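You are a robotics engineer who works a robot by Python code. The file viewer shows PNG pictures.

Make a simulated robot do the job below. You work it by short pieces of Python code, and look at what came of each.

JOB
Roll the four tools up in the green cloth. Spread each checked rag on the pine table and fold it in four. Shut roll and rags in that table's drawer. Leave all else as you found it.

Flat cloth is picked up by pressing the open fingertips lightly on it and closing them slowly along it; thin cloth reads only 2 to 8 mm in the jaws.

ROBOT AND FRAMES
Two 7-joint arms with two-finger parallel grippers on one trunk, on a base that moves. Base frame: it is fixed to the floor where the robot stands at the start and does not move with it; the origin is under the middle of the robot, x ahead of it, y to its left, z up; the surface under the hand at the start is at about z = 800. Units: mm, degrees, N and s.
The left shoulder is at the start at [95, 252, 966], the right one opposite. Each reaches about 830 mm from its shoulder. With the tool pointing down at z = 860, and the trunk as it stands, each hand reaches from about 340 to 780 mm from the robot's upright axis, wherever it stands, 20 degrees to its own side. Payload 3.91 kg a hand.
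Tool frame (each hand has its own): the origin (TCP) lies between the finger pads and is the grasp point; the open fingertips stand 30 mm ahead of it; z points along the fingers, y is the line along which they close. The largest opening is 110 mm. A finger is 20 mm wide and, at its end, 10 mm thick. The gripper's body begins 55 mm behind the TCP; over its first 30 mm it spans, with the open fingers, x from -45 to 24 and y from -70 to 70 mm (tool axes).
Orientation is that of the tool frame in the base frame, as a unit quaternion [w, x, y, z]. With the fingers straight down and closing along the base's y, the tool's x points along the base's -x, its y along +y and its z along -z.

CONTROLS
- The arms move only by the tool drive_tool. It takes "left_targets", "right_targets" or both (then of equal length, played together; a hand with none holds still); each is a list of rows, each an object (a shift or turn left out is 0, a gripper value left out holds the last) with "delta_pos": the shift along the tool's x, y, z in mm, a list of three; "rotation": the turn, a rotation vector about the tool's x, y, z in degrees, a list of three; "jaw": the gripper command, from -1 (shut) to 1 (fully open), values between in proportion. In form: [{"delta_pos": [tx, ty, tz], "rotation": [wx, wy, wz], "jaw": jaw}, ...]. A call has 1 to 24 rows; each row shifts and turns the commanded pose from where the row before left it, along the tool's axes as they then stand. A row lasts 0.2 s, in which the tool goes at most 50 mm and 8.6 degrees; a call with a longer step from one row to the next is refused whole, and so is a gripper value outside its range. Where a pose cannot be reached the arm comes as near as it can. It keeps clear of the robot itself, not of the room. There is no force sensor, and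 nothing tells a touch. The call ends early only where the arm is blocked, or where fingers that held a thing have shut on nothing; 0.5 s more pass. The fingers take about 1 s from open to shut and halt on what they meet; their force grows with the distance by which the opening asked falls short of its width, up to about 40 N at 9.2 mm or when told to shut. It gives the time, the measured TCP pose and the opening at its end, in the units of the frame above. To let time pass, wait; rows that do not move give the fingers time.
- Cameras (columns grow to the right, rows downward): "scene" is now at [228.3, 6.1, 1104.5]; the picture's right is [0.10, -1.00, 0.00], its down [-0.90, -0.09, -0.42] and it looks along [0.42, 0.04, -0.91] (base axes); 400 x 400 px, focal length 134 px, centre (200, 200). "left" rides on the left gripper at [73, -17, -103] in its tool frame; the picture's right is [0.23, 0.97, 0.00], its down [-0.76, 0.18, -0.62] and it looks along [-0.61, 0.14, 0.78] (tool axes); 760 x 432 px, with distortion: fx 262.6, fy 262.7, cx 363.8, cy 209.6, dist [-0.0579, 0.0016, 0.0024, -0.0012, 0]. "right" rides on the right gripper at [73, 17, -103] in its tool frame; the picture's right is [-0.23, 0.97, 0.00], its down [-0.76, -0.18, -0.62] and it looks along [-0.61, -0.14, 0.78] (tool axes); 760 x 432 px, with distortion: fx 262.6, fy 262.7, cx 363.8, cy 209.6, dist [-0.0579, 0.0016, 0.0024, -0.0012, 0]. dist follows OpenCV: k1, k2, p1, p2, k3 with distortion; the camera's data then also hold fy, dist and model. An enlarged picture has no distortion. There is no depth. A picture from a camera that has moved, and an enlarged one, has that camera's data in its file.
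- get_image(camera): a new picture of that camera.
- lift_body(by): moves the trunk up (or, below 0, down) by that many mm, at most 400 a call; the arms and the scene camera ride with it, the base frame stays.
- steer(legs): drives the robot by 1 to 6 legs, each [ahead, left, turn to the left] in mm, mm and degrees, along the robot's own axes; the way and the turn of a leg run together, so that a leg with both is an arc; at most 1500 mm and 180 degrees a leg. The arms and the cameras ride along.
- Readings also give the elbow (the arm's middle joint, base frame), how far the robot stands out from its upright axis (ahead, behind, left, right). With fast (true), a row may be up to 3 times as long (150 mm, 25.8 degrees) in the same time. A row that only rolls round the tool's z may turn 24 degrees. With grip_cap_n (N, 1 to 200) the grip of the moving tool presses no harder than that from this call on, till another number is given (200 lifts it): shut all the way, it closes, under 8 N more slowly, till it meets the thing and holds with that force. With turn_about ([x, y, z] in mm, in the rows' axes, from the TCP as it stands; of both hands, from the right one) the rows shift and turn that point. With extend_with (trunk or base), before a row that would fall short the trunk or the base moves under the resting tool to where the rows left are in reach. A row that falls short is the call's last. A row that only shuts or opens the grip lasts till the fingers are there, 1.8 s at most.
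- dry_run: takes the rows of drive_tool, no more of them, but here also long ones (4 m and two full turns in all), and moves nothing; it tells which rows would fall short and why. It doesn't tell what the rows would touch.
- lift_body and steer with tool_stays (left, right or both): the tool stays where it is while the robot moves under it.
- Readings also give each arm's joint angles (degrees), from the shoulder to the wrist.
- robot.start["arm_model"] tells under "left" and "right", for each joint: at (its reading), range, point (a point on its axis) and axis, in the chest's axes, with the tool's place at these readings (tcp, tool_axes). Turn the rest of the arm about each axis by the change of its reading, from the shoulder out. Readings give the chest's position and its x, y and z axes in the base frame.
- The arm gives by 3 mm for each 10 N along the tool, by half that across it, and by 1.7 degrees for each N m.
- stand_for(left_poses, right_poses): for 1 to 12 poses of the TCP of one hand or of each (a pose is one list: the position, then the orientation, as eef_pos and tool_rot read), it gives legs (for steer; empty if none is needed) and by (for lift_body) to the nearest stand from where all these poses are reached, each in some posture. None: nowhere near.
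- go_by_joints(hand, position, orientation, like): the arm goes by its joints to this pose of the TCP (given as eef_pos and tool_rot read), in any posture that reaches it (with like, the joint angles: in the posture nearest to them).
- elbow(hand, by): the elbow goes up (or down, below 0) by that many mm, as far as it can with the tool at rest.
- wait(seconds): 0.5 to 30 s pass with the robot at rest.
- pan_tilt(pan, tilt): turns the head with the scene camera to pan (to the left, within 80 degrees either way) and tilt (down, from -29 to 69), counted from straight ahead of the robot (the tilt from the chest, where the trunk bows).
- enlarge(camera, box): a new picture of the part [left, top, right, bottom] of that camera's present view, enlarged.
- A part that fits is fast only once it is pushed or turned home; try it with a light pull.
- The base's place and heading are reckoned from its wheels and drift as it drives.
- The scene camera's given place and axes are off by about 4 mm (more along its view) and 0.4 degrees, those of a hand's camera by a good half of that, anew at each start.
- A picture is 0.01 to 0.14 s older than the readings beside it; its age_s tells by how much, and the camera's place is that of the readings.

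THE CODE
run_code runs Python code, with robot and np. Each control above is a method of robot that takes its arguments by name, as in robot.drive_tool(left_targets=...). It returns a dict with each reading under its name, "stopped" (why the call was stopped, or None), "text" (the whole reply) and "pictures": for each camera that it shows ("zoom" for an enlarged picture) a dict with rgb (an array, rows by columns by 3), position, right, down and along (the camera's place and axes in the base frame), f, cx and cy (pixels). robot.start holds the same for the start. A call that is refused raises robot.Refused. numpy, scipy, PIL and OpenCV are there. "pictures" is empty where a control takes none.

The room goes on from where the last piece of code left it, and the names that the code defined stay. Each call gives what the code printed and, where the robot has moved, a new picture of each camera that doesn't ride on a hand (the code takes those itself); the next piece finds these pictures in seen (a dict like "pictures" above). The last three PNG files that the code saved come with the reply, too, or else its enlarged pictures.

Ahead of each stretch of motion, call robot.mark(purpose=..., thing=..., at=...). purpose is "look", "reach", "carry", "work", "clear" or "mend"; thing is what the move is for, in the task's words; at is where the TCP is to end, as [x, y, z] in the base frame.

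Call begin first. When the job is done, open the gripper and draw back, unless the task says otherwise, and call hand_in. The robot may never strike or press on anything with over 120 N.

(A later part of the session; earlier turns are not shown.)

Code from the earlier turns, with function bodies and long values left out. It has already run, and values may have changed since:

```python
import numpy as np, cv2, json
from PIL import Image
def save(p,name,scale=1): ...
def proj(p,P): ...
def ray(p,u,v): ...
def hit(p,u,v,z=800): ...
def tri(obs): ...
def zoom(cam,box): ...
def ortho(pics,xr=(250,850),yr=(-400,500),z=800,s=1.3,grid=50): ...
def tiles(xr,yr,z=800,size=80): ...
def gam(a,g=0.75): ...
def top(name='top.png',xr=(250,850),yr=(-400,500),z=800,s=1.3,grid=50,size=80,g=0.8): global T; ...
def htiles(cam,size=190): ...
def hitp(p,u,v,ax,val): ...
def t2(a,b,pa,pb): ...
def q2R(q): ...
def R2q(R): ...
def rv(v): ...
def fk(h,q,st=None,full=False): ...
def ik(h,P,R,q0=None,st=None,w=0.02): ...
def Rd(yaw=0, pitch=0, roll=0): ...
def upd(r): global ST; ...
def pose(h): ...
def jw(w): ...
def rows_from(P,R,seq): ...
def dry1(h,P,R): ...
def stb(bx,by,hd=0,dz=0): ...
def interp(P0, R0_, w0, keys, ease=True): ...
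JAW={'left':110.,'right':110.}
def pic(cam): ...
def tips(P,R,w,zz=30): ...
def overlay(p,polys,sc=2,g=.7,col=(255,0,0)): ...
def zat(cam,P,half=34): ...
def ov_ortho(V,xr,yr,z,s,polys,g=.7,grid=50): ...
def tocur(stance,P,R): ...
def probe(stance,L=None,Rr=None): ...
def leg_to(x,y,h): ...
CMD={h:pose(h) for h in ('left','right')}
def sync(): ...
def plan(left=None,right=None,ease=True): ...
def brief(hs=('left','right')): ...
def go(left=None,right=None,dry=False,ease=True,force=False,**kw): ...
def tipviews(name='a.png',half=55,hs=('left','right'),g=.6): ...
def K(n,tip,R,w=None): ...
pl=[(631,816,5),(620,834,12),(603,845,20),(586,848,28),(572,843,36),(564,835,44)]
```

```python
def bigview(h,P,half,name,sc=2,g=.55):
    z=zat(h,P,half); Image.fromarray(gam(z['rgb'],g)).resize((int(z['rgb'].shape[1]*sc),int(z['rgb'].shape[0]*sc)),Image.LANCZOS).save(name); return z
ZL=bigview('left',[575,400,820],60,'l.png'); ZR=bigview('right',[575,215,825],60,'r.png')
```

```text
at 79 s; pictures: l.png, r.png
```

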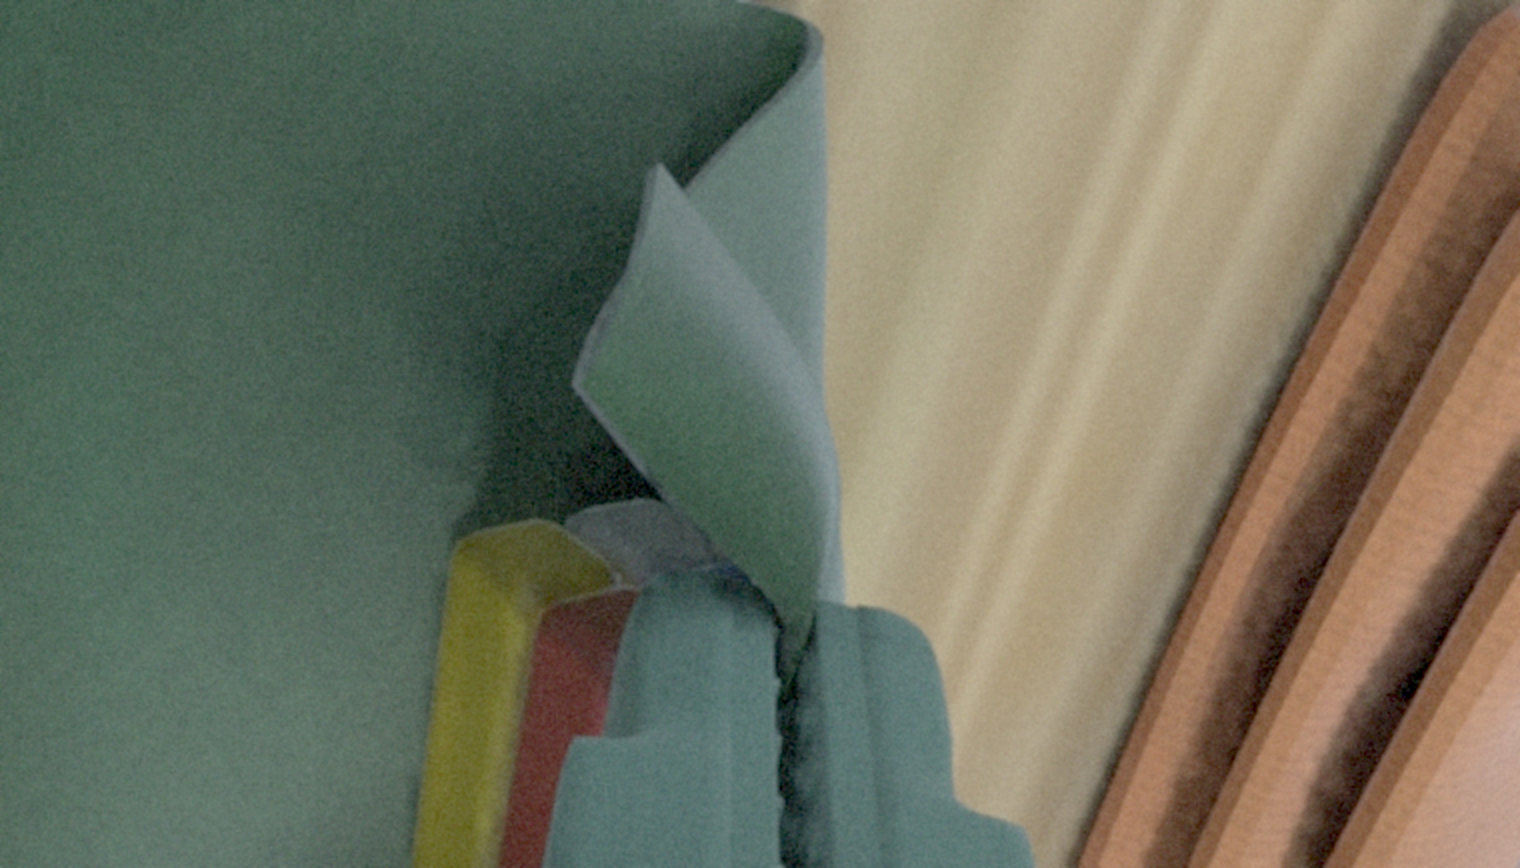

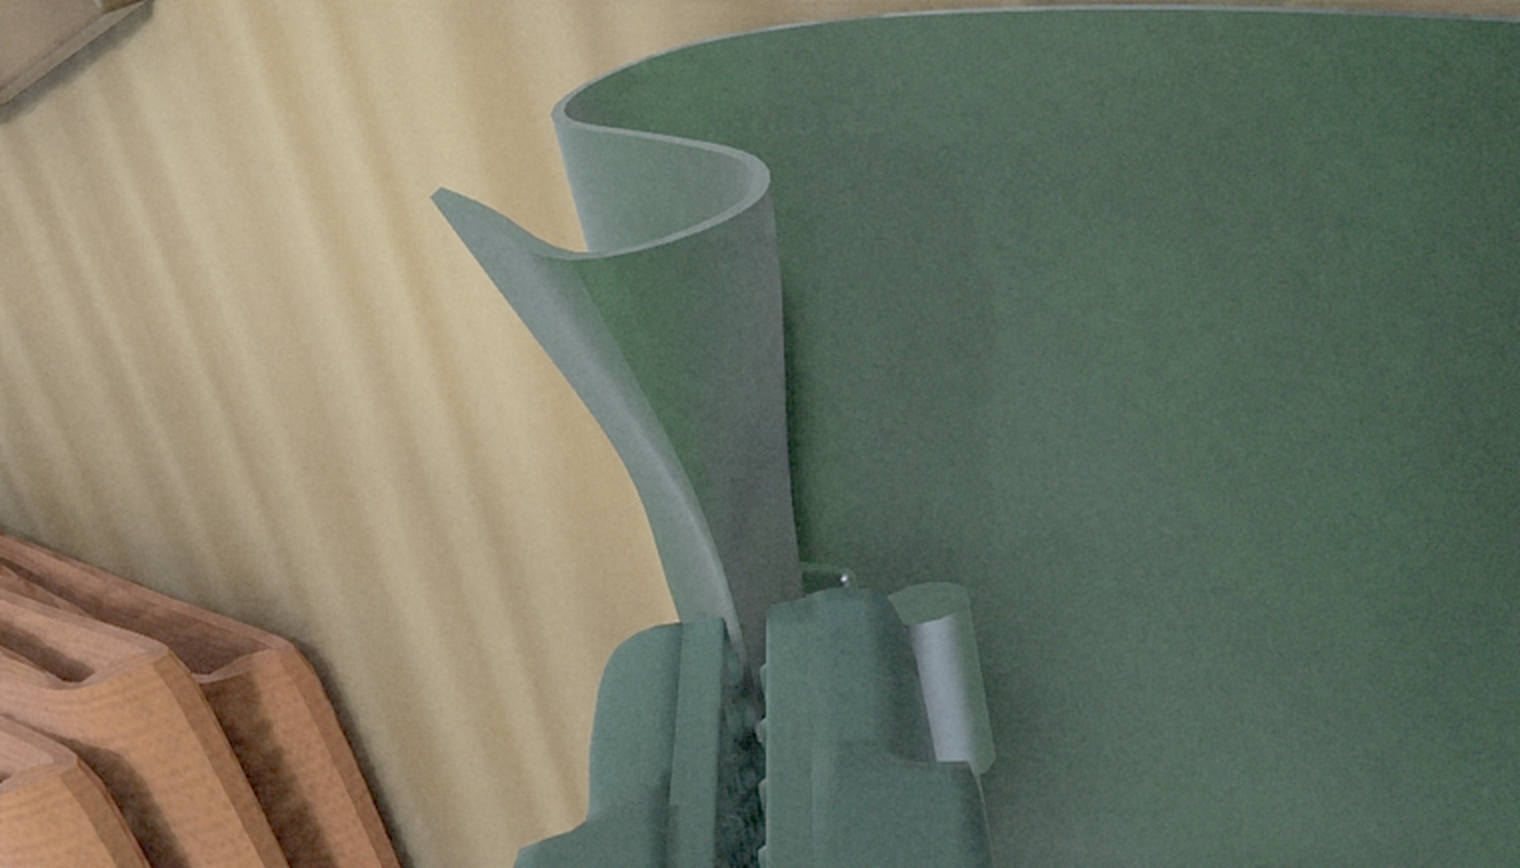

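```python
go(left=[K(3,[554,385,830],Rd(-89,48))],right=[K(3,[552,230,833],Rd(92,48))])
ZL=bigview('left',[575,400,820],60,'l0.png',1); ZR=bigview('right',[575,215,825],60,'r0.png',1)
robot.mark(purpose='reach',thing='tools wrapped in the green cloth',at=[572,350,832])
JAW['left']=2
go(left=[K(3,[551,385,833],Rd(-89,48),22),K(3,[538,382,852],Rd(-89,33),36),K(5,[570,355,862],Rd(-88.5,0),54)])
ZL=bigview('left',[572,380,820],90,'l.png',1); ZR=bigview('right',[575,215,825],70,'r.png',1)
Image.fromarray(np.vstack([np.hstack([np.array(Image.open(n)) for n in row]) for row in (('l0.png','r0.png'),('l.png','r.png'))])).save('a.png')
```

```text
left err [-0.1  0.3  0.2] rot err [-0.2 -0.1 -0.2]
  right err [ 0.1 -0.2 -0.2] rot err [ 0.3 -0.1  0.2]
  left [531.6 385.3 850.3] z-ax [0.74, -0.0, -0.67] y-ax [0.67, 0.02, 0.74] open 2.0 q [129, 57, -90, 142, 44, -81, -7] elb [299, 681, 977]
  right [529.8 229.8 852.9] z-ax [0.74, 0.01, -0.67] y-ax [-0.67, -0.03, -0.74] open 2.0 q [147, 2, -103, 116, 60, -95, 30] elb [491, -47, 1074]
  t 80.4 base [58.4, 140.5, 6.6] chest [134.2, 145.5, 982.9]
  left err [ 0.  -0.4 -0.3] rot err [-0.1  0.2 -0.2]
  left [570.  354.6 891.7] z-ax [-0.0, -0.0, -1.0] y-ax [1.0, 0.02, -0.0] open 54.1 q [138, 35, -85, 98, 100, -100, -30] elb [386, 596, 1024]
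  t 83.2 base [58.4, 140.5, 6.6] chest [134.9, 145.8, 980.8]
at 83 s; pictures: scene, l.png, r.png, a.png
```

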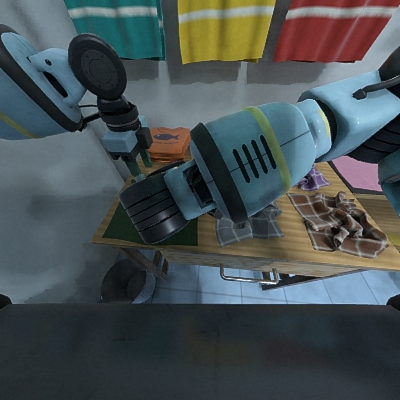

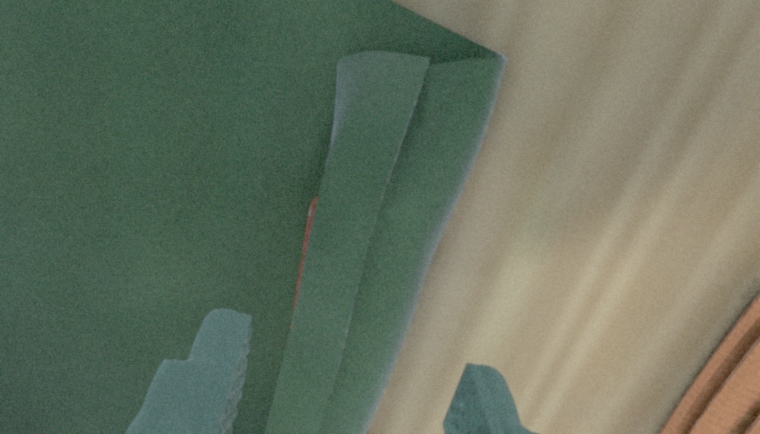

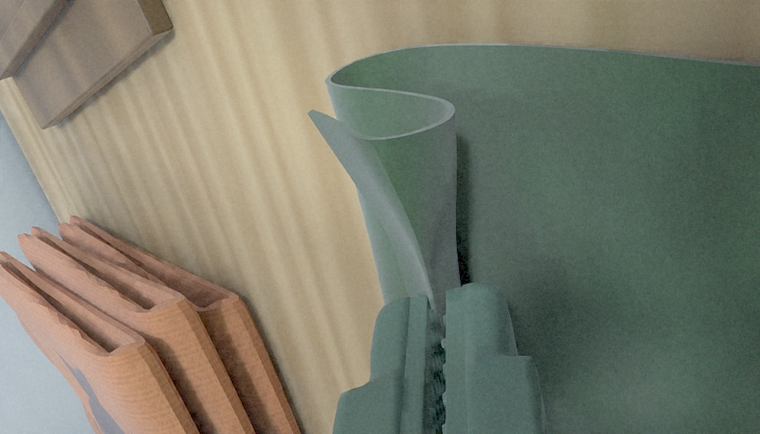

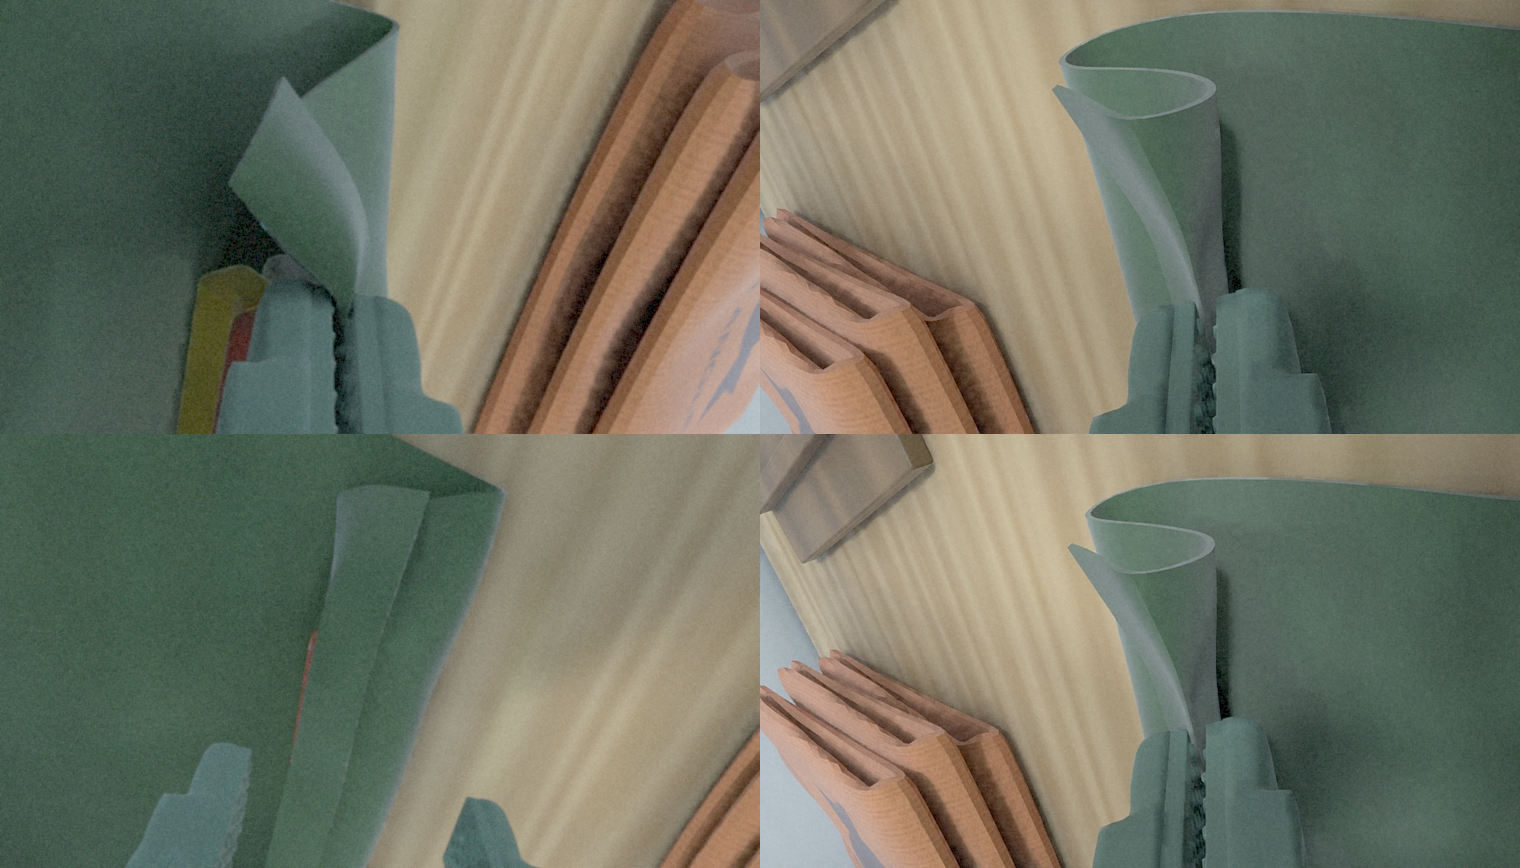

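```python
LA=htiles('left')
a=ov_ortho(LA,(500,650),(240,450),828,4,[],grid=10,g=.55)
Image.fromarray(a).save('a.png')
Image.fromarray(gam(zat('scene',[575,380,815],25)['rgb'],.55)).resize((900,900),Image.LANCZOS).save('b.png')
Image.fromarray(gam(pic('right')['rgb'],.6)).resize((1520,864),Image.LANCZOS).save('r.png')
```

```text
at 83 s; pictures: a.png, b.png, r.png
```

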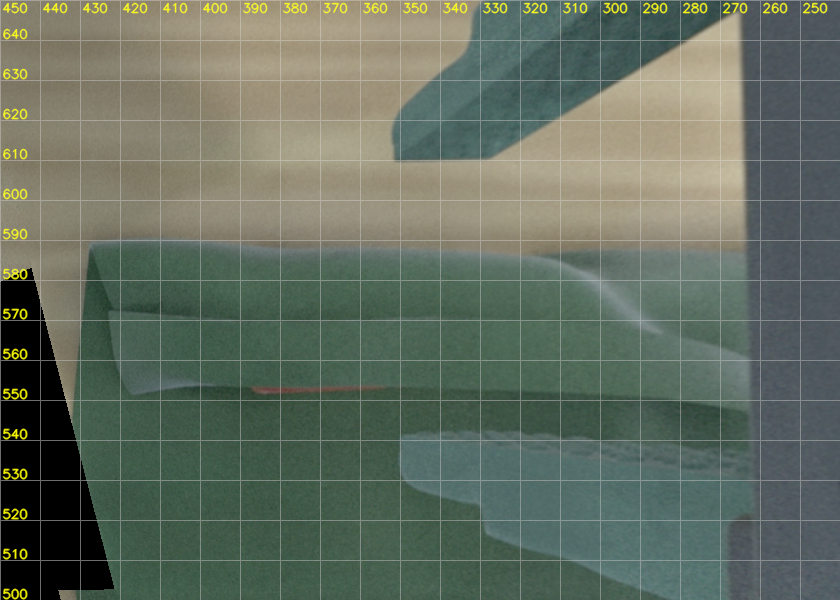

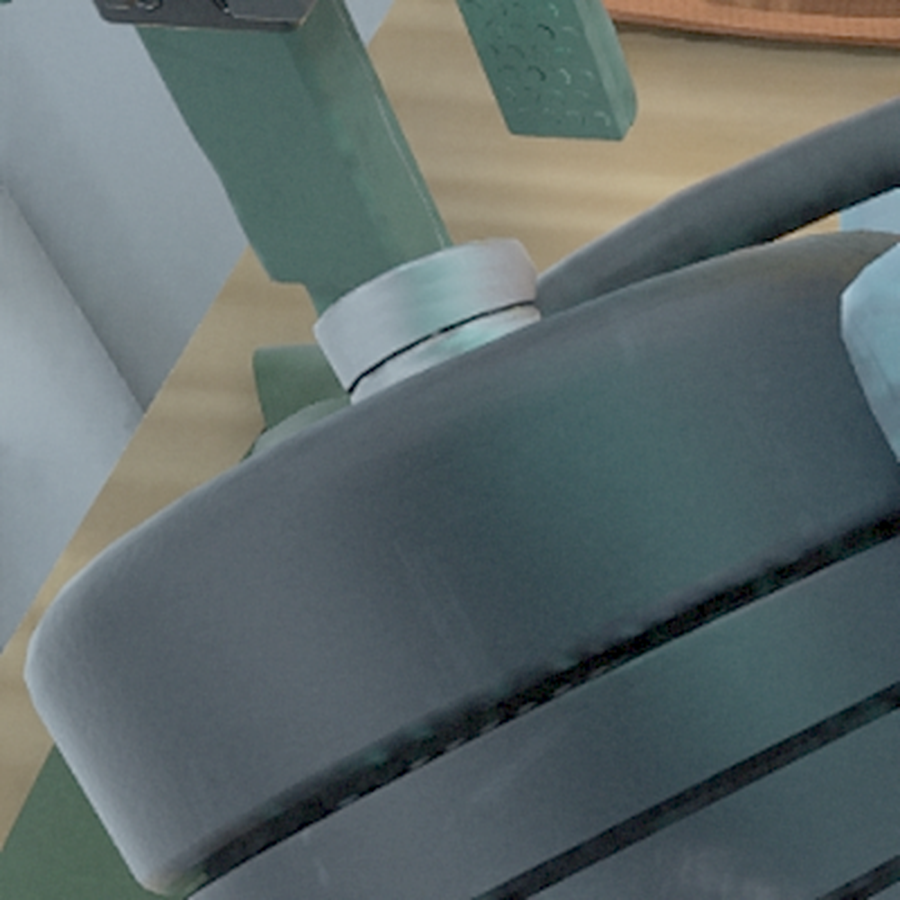

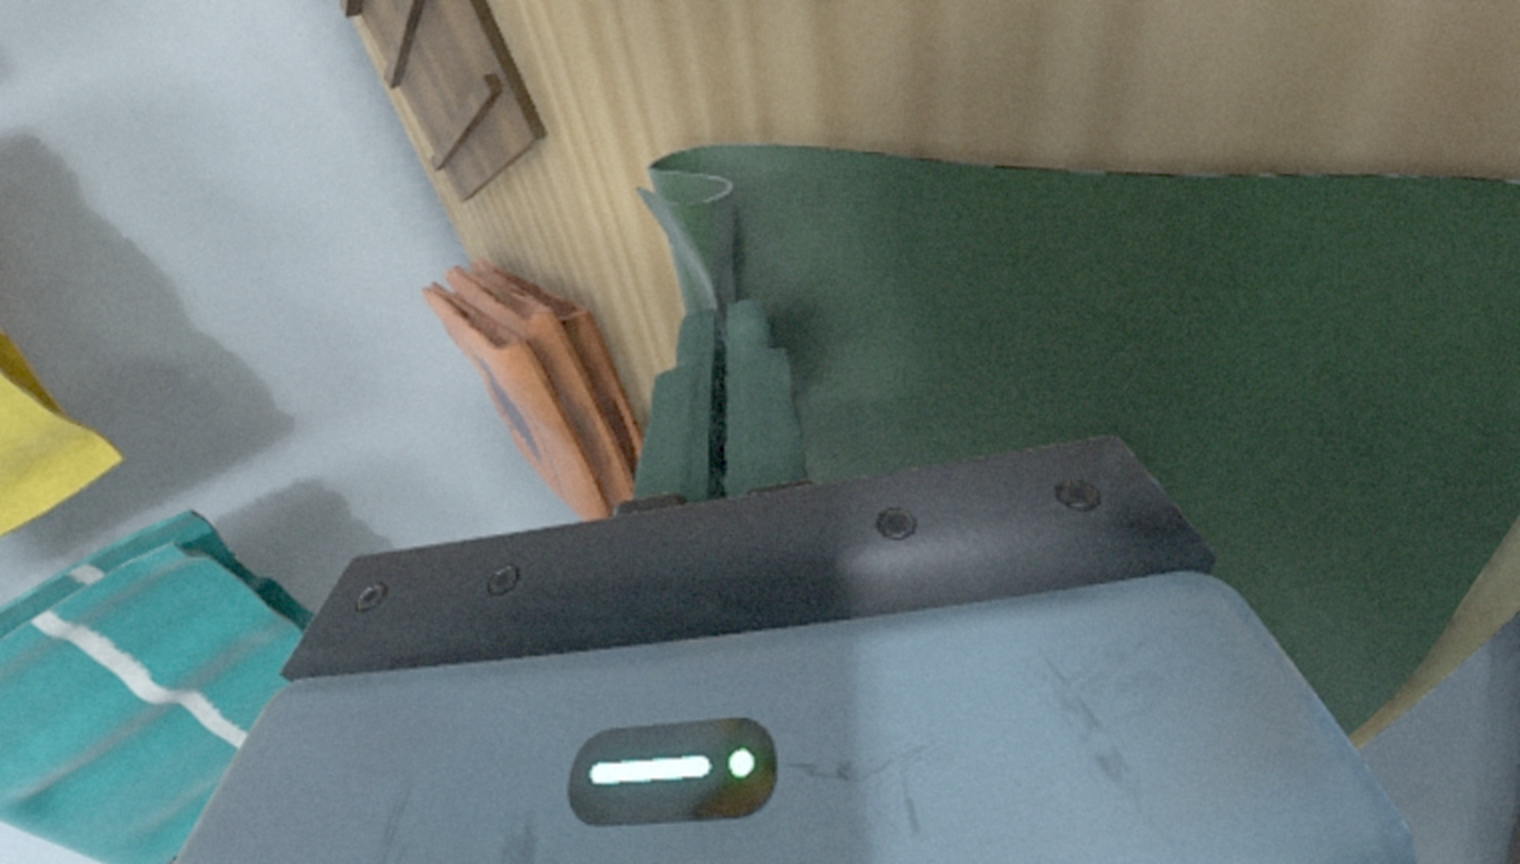

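```python
go(left=[K(4,[570,358,802],Rd(-89,0),54),(1,None,None,18)],grip_cap_n=18)
ZL=bigview('left',[572,380,815],70,'l.png',1)
robot.mark(purpose='reach',thing='shaft end of the roll',at=[573,246,838])
JAW['right']=2
go(right=[K(3,[549,230,836],Rd(92,48),22),K(3,[536,232,856],Rd(92,33),38),K(5,[572,244,858],Rd(91,0),56)])
ZR=bigview('right',[575,215,820],90,'r.png',1)
RA=htiles('right')
Image.fromarray(ov_ortho(RA,(500,650),(160,360),825,4,[],grid=10,g=.55)).save('a.png')
```

```text
left err [-0.1  0.1  0. ] rot err [-0.   0.2 -0.2]
  left [569.9 358.1 832. ] z-ax [-0.0, -0.0, -1.0] y-ax [1.0, 0.01, -0.0] open 25.8 q [132, 37, -88, 101, 95, -94, -31] elb [384, 603, 996]
  t 86.6 base [58.4, 140.5, 6.6] chest [134.6, 145.6, 982.3]
  right err [-0.4  0.8 -0.2] rot err [0.1 0.2 0.3]
  right [571.6 244.8 887.8] z-ax [-0.0, 0.0, -1.0] y-ax [-1.0, -0.02, 0.0] open 55.8 q [138, 3, -86, 78, 100, -96, -9] elb [502, -54, 1037]
  t 90.0 base [58.4, 140.5, 6.6] chest [134.5, 145.7, 982.9]
at 93 s; pictures: scene, l.png, r.png, a.png
```

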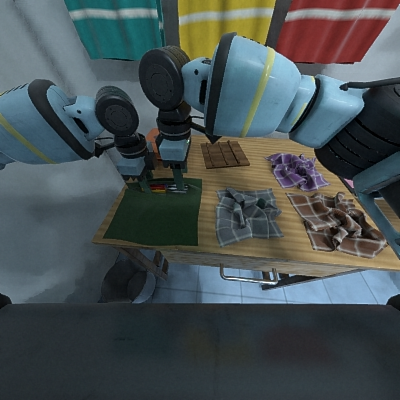

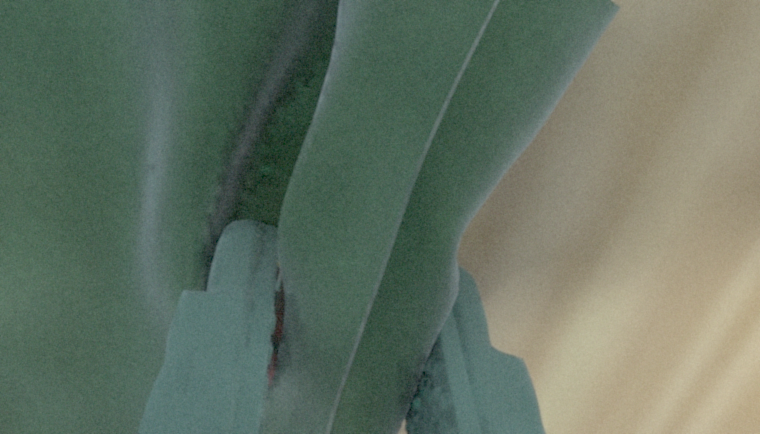

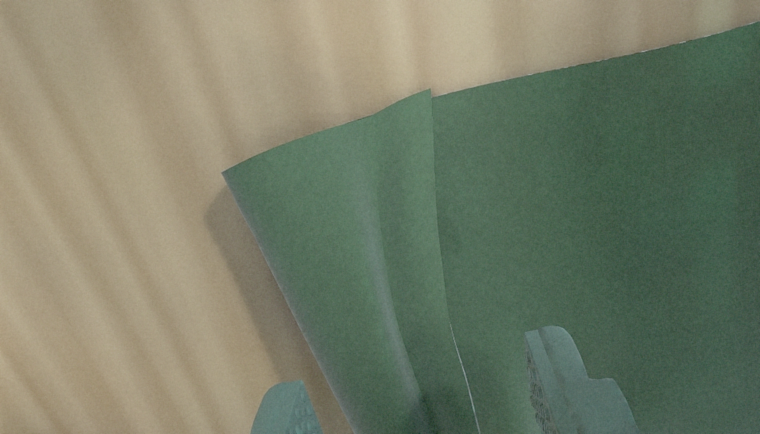

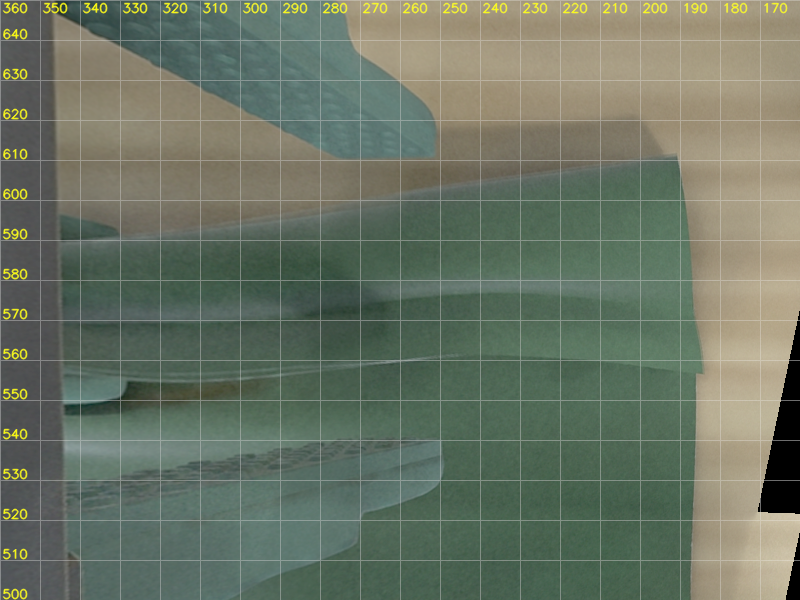

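```python
Zs=zat('scene',[575,310,815],42); Image.fromarray(gam(Zs['rgb'],.55)).resize((1000,1000),Image.LANCZOS).save('b.png')
ZL=bigview('left',[572,380,815],100,'l.png',1.5)
```

```text
at 97 s; pictures: b.png, l.png
```

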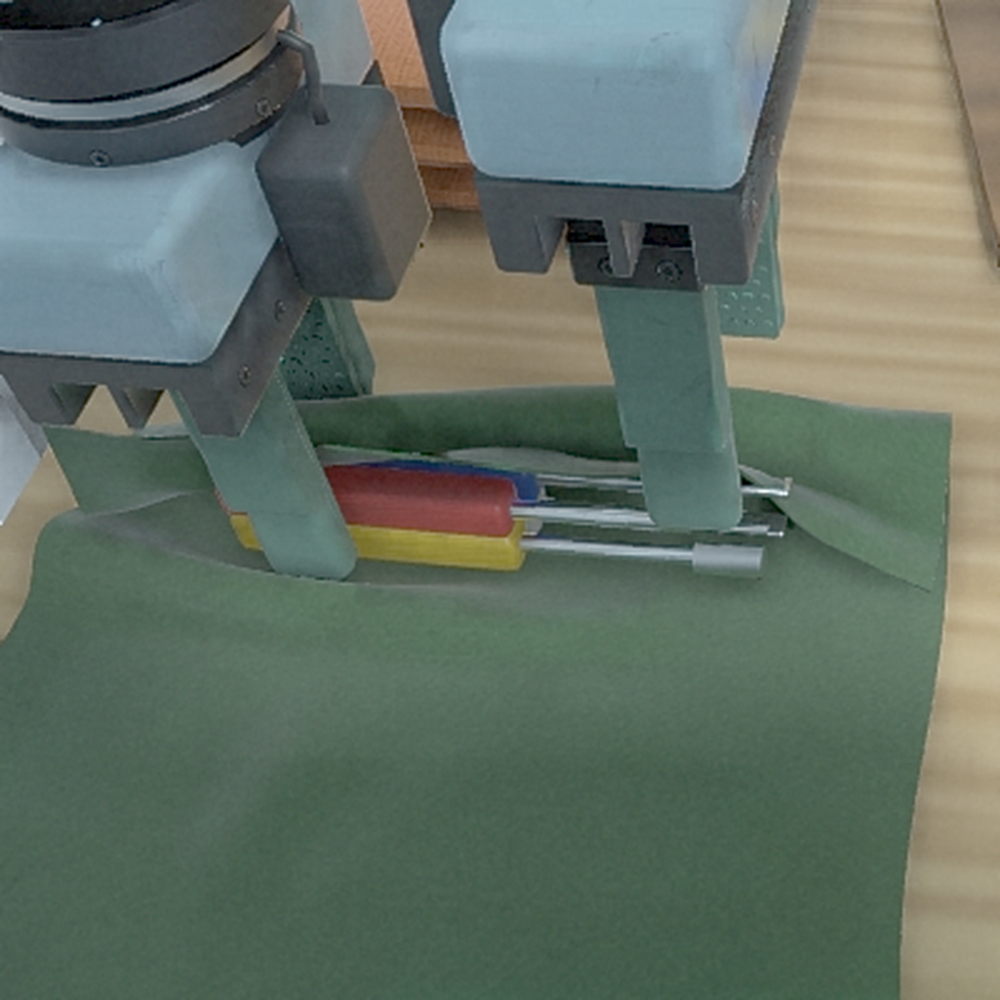

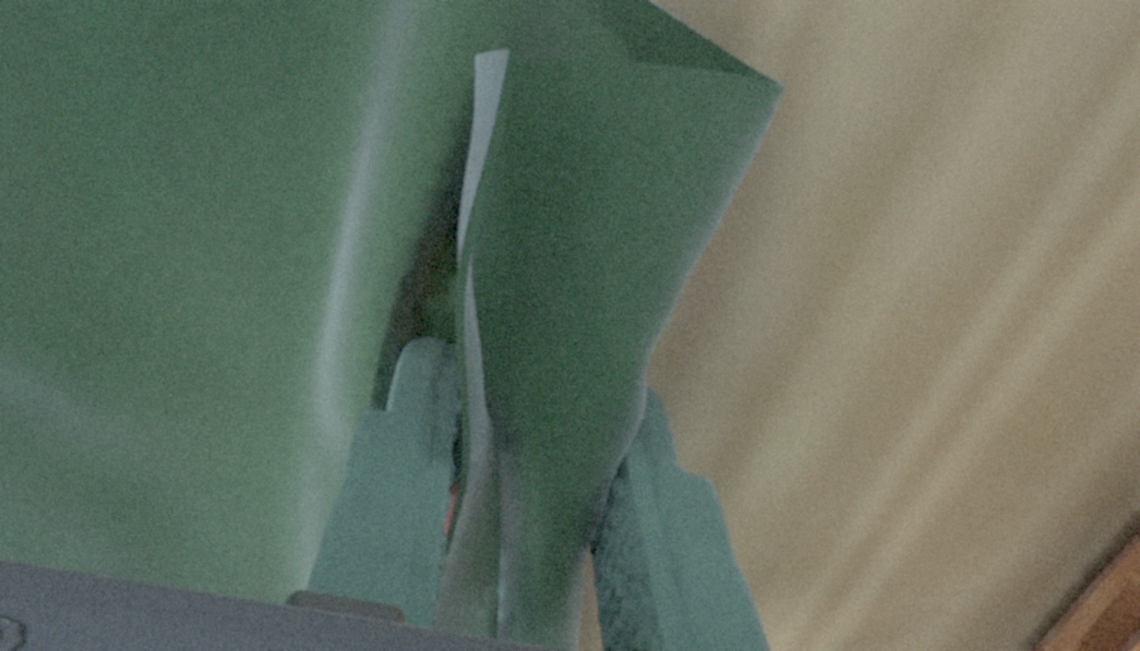

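```python
go(right=[K(2,[580,246,845],Rd(91,0),66),K(3,[580,246,809],Rd(91,0),66),K(5,[573,246,808.5],Rd(91,0),24)])
Zs=zat('scene',[575,310,815],42); Image.fromarray(gam(Zs['rgb'],.55)).resize((1000,1000),Image.LANCZOS).save('b.png')
tipviews(half=90)
```

```text
right err [ 0.8 -0.5  0.1] rot err [ 0.1 -0.2 -0.2]
  right [573.8 245.5 838.6] z-ax [0.0, 0.0, -1.0] y-ax [-1.0, -0.01, -0.0] open 23.8 q [134, 3, -88, 80, 96, -93, -8] elb [507, -56, 1009]
  t 103.6 base [58.4, 140.5, 6.6] chest [134.5, 145.6, 983.0]
at 105 s; pictures: scene, b.png, a.png
```

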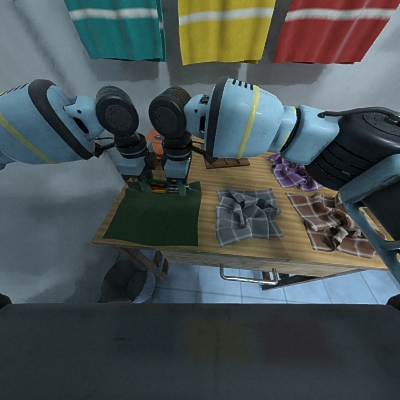

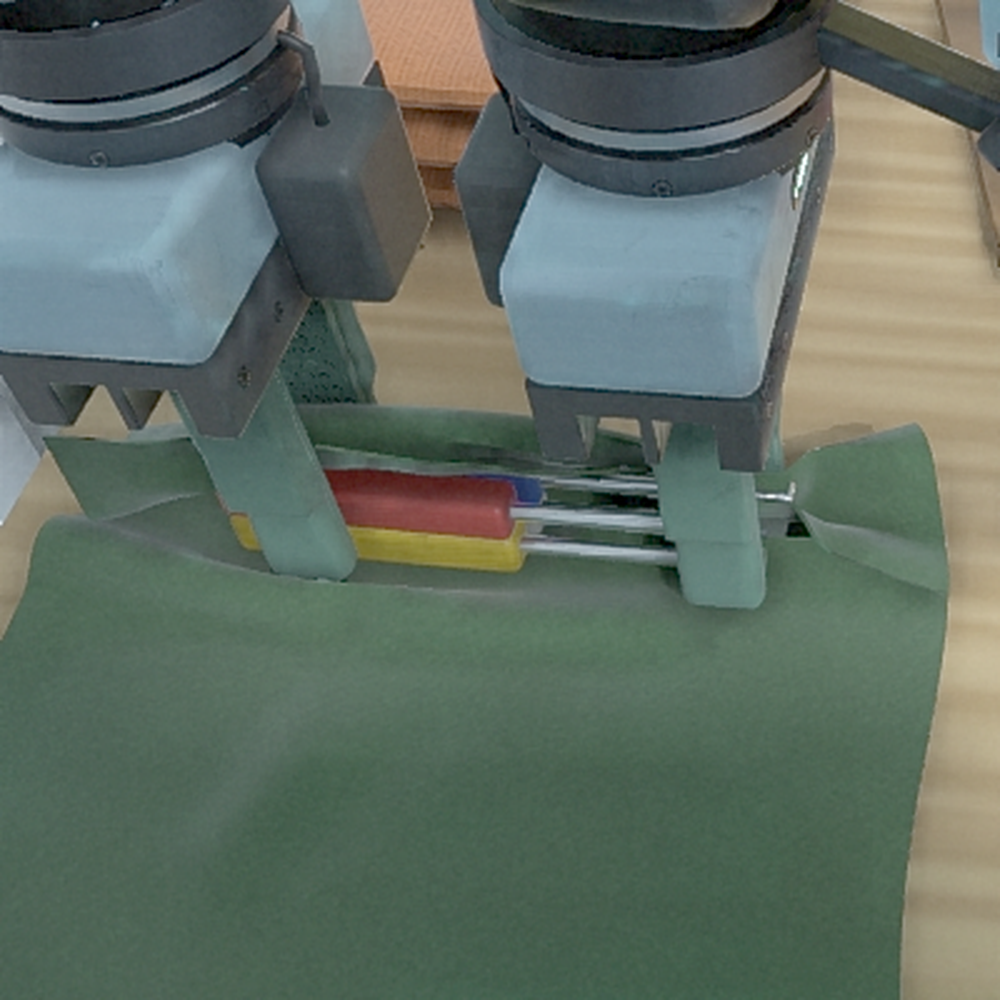

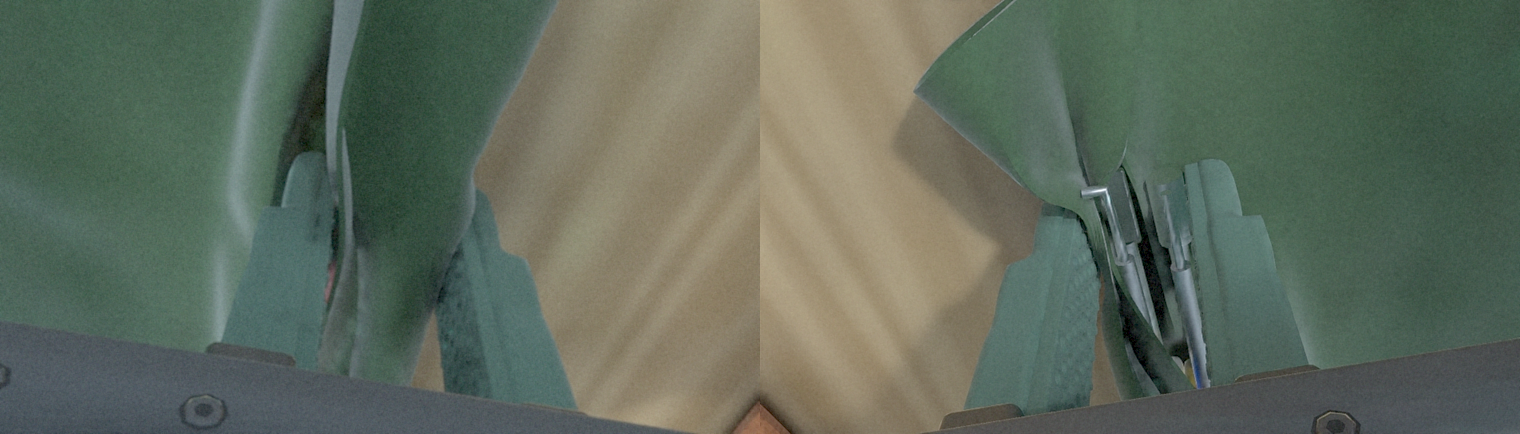

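```python
robot.mark(purpose='reach',thing='near edge of the green cloth',at=[425,388,830])
JAW['left']=26
L=[K(2,[567,358,803],Rd(-89,0),35),K(3,[565,360,845],Rd(-89,0),36),K(6,[440,386,850],Rd(-89,0),36),K(2,[425,388,828],Rd(-89,0),36)]
Rr=[K(2,[570,246,809.5],Rd(91,0),33),K(3,[568,244,851],Rd(91,0),36),K(6,[445,227,856],Rd(91,0),36),K(2,[430,225,834],Rd(91,0),36)]
go(left=L,right=Rr,grip_cap_n=200)
LA=htiles('left');RA=htiles('right')
a=ov_ortho(LA,(370,630),(260,460),798,3.5,tips(pose('left')[0],pose('left')[1],36),grid=20,g=.55)
b=ov_ortho(RA,(370,630),(150,350),803,3.5,tips(pose('right')[0],pose('right')[1],36),grid=20,g=.55)
Image.fromarray(np.hstack([a,b])).save('a.png')
Zs=zat('scene',[575,310,815],42); Image.fromarray(gam(Zs['rgb'],.55)).resize((1000,1000),Image.LANCZOS).save('b.png')
```

```text
left err [-0.5 -0.3  0.1] rot err [-0.1  0.1 -0.1]
  right err [-0.7 -0.2 -0.5] rot err [ 0.1 -0.2 -0.2]
  left [424.5 387.7 858.1] z-ax [-0.0, -0.0, -1.0] y-ax [1.0, 0.02, -0.0] open 34.7 q [136, 54, -83, 133, 103, -96, -16] elb [310, 672, 1007]
  right [429.3 224.8 863.5] z-ax [0.0, 0.0, -1.0] y-ax [-1.0, -0.01, -0.0] open 36.0 q [139, 6, -86, 109, 102, -92, 19] elb [505, -74, 1038]
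  t 108.6 base [58.4, 140.5, 6.6] chest [134.5, 145.9, 981.8]
at 109 s; pictures: scene, a.png, b.png
```

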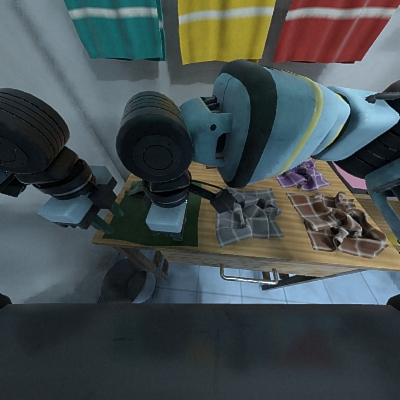

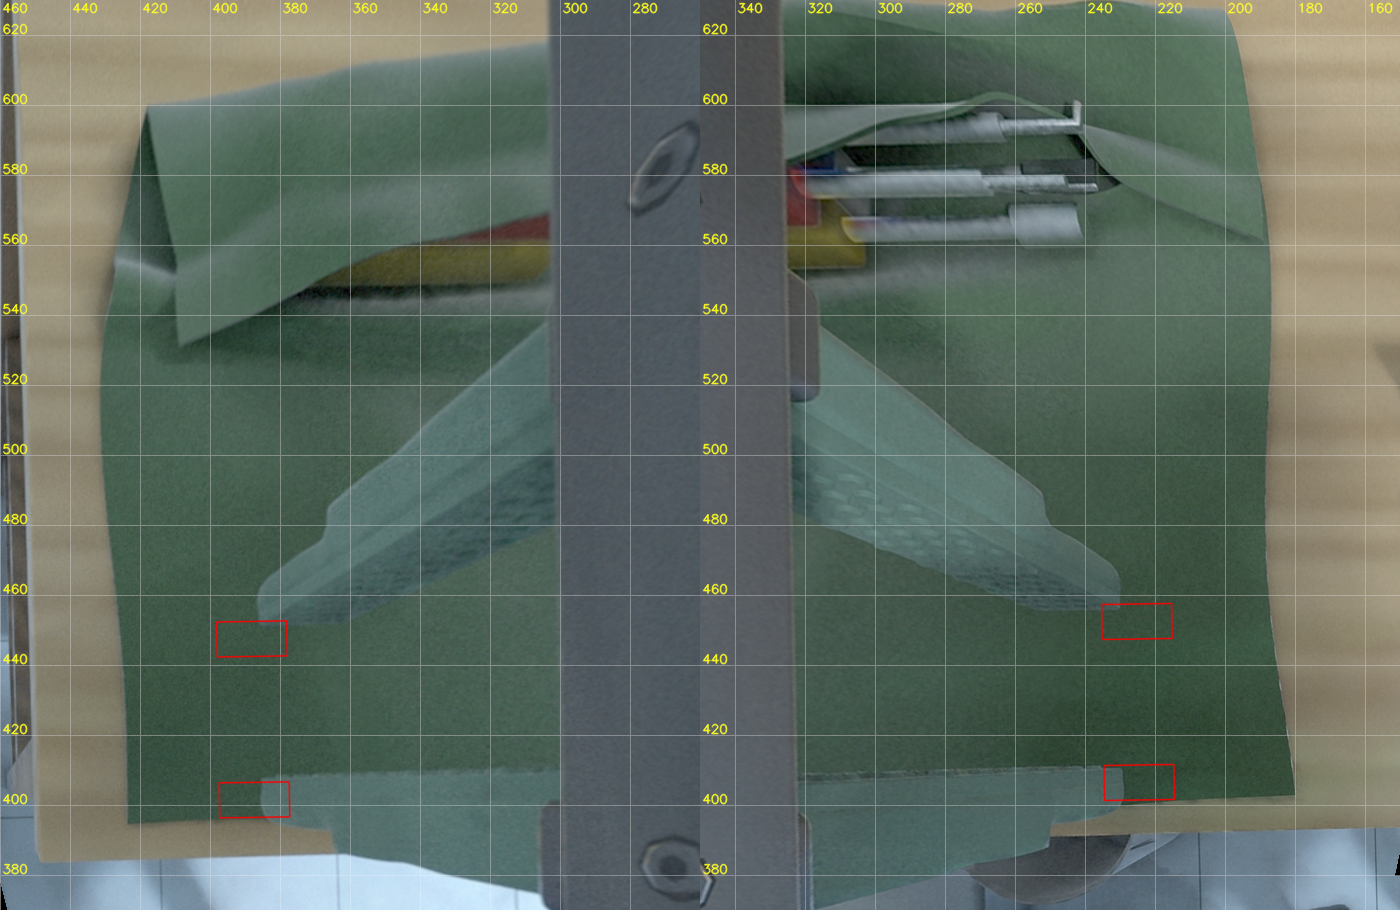

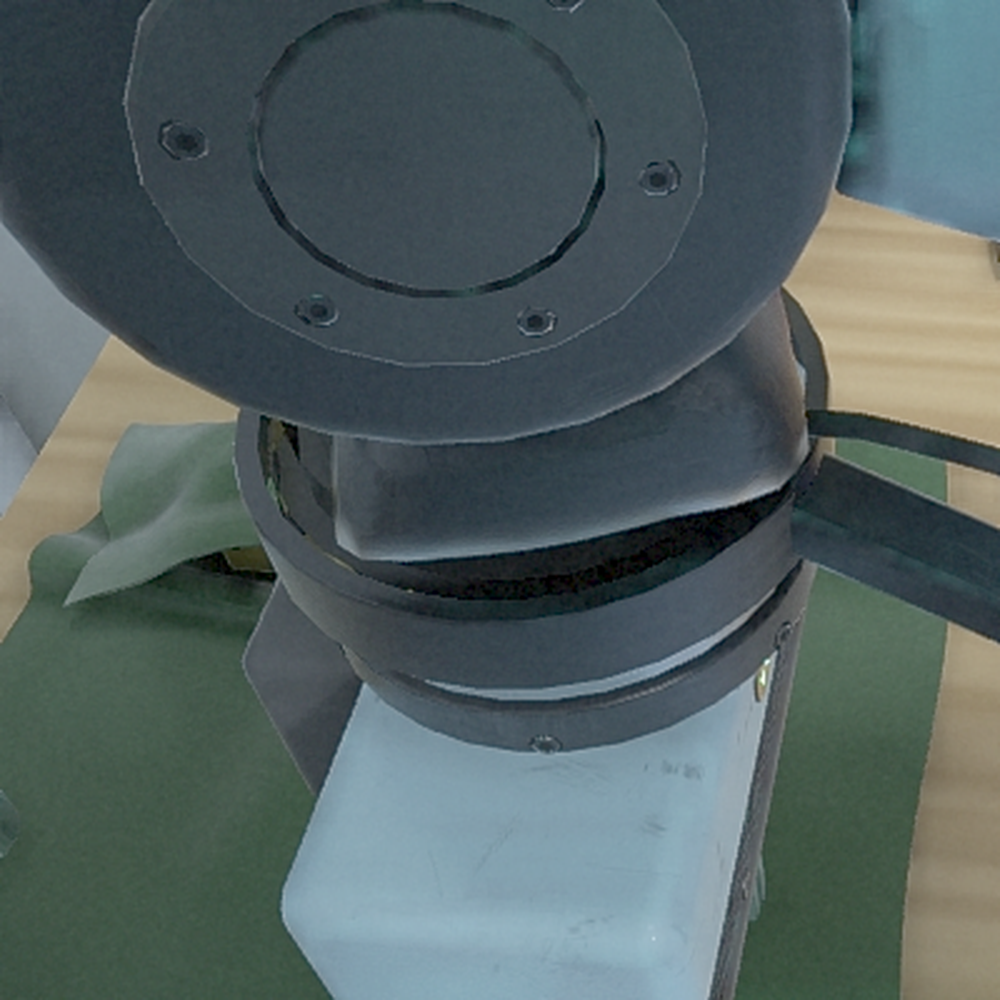

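```python
go(left=[(4,[423.5,388,827.5],None,36)],right=[(4,[428.5,225,833],None,36)])
def settle_press(target=1.6):
    return {h:pose(h)[0][2]-CMD[h][0][2] for h in CMD}
e=settle_press(); print(e)
assert min(e.values())>0.2
robot.mark(purpose='work',thing='pinch the near edge of the green cloth',at=[438,388,828])
zl=pose('left')[0][2]-1.8; zr=pose('right')[0][2]-1.8
go(left=[(7,[436,388,zl],None,0)],right=[(7,[441,225,zr],None,0)],ease=False)
tipviews(half=90)
```

```text
left err [ 0.3 -0.3  1.7] rot err [-0.1  0.1 -0.1]
  right err [ 0.1 -0.2  0.3] rot err [ 0.1 -0.2 -0.2]
  left [423.8 387.7 829.2] z-ax [-0.0, -0.0, -1.0] y-ax [1.0, 0.02, -0.0] open 34.7 q [134, 54, -87, 134, 99, -93, -16] elb [309, 674, 996]
  right [428.6 224.8 833.3] z-ax [0.0, 0.0, -1.0] y-ax [-1.0, -0.01, -0.0] open 35.7 q [136, 6, -88, 110, 99, -90, 20] elb [508, -74, 1020]
  t 109.7 base [58.4, 140.5, 6.6] chest [134.5, 145.7, 981.5]
{'left': np.float64(1.7000000000000455), 'right': np.float64(0.2999999999999545)}
  left err [-1.  -0.6  1.8] rot err [-0.1  0.1 -0.2]
  right err [-0.6 -0.4  1.7] rot err [ 0.2  0.1 -0.1]
  left [435.  387.4 829.2] z-ax [-0.0, -0.0, -1.0] y-ax [1.0, 0.01, -0.0] open 1.7 q [134, 53, -87, 132, 98, -94, -17] elb [314, 670, 995]
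  right [440.4 224.6 833.2] z-ax [-0.0, 0.0, -1.0] y-ax [-1.0, -0.02, 0.0] open 7.1 q [136, 7, -88, 109, 99, -90, 17] elb [508, -78, 1018]
  t 111.5 base [58.4, 140.5, 6.6] chest [134.1, 145.7, 981.4]
at 112 s; pictures: scene, a.png
```

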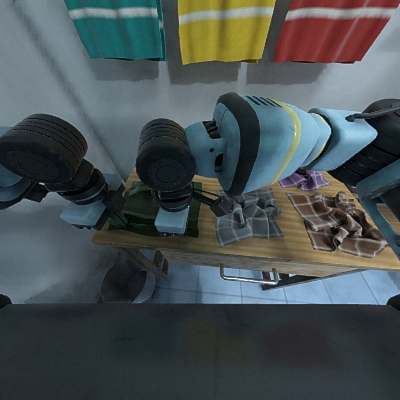

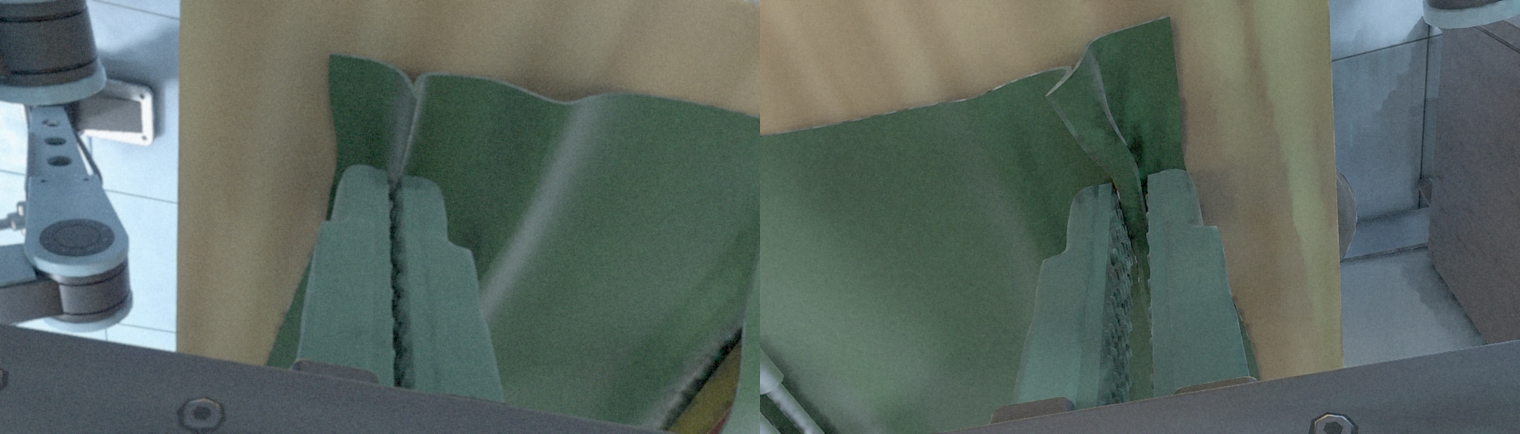

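```python
robot.mark(purpose='work',thing='wind the green cloth over the tools',at=[655,388,865])
pl=[(446,830,0),(470,866,0),(510,892,0)]
go(left=[K(3,[x,388,z],Rd(-89,p)) for x,z,p in pl],right=[K(3,[x+3,225,z+4],Rd(91,p)) for x,z,p in pl])
tipviews(half=130)
```

```text
left err [-0.2 -0.6  0.4] rot err [-0.   0.2 -0.2]
  right err [ 0.2 -0.2  0.4] rot err [ 0.3  0.  -0.1]
  left [509.8 387.4 922.4] z-ax [-0.0, -0.0, -1.0] y-ax [1.0, 0.01, -0.0] open 1.7 q [141, 45, -82, 111, 106, -103, -27] elb [345, 637, 1037]
  right [513.2 224.8 926.4] z-ax [-0.0, 0.01, -1.0] y-ax [-1.0, -0.02, -0.0] open 7.1 q [142, 7, -82, 92, 105, -99, 2] elb [500, -79, 1058]
  t 113.8 base [58.4, 140.5, 6.6] chest [134.6, 145.7, 982.7]
at 114 s; pictures: scene, a.png
```

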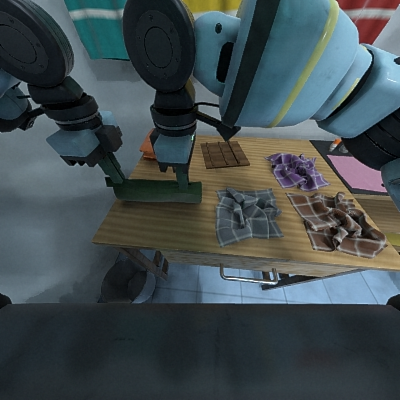

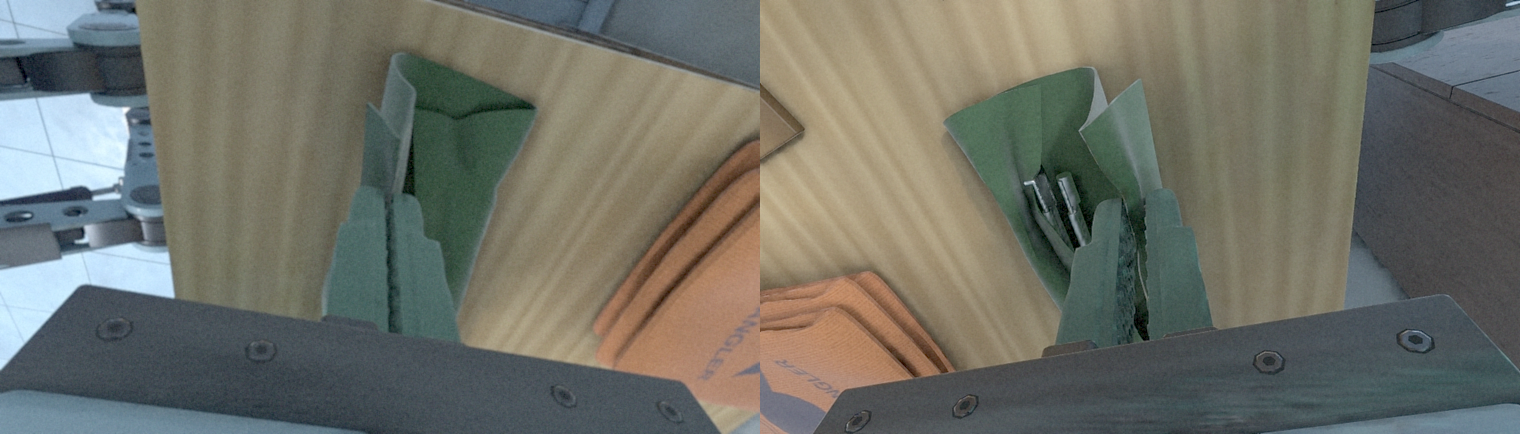

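```python
pl=[(555,901,0),(600,890,-4),(630,862,-8),(644,832,-12)]
go(left=[K(2,[x+d,388,z],Rd(-89,p)) for (x,z,p),d in zip(pl,[0,2,6,10])],right=[K(2,[x+1,225,z+4],Rd(91,p)) for x,z,p in pl])
tipviews(half=130)
Zs=zat('scene',[590,310,815],42); Image.fromarray(gam(Zs['rgb'],.55)).resize((1000,1000),Image.LANCZOS).save('b.png')
```

```text
left err [-0.1 -0.4  0.1] rot err [ 0.1 -0.3  0.1]
  right err [ 0.7 -0.3  0.6] rot err [ 0.3 -0.1  0.1]
  left [660.1 387.6 861.4] z-ax [-0.2, 0.0, -0.98] y-ax [0.98, 0.02, -0.2] open 1.7 q [136, 22, -92, 61, 103, -105, -55] elb [426, 529, 1018]
  right [651.9 224.7 865.9] z-ax [-0.21, 0.0, -0.98] y-ax [-0.98, -0.02, 0.21] open 7.1 q [134, -4, -86, 46, 103, -104, -33] elb [498, -13, 1012]
  t 116.1 base [58.4, 140.5, 6.6] chest [134.5, 145.7, 982.6]
at 116 s; pictures: scene, a.png, b.png
```

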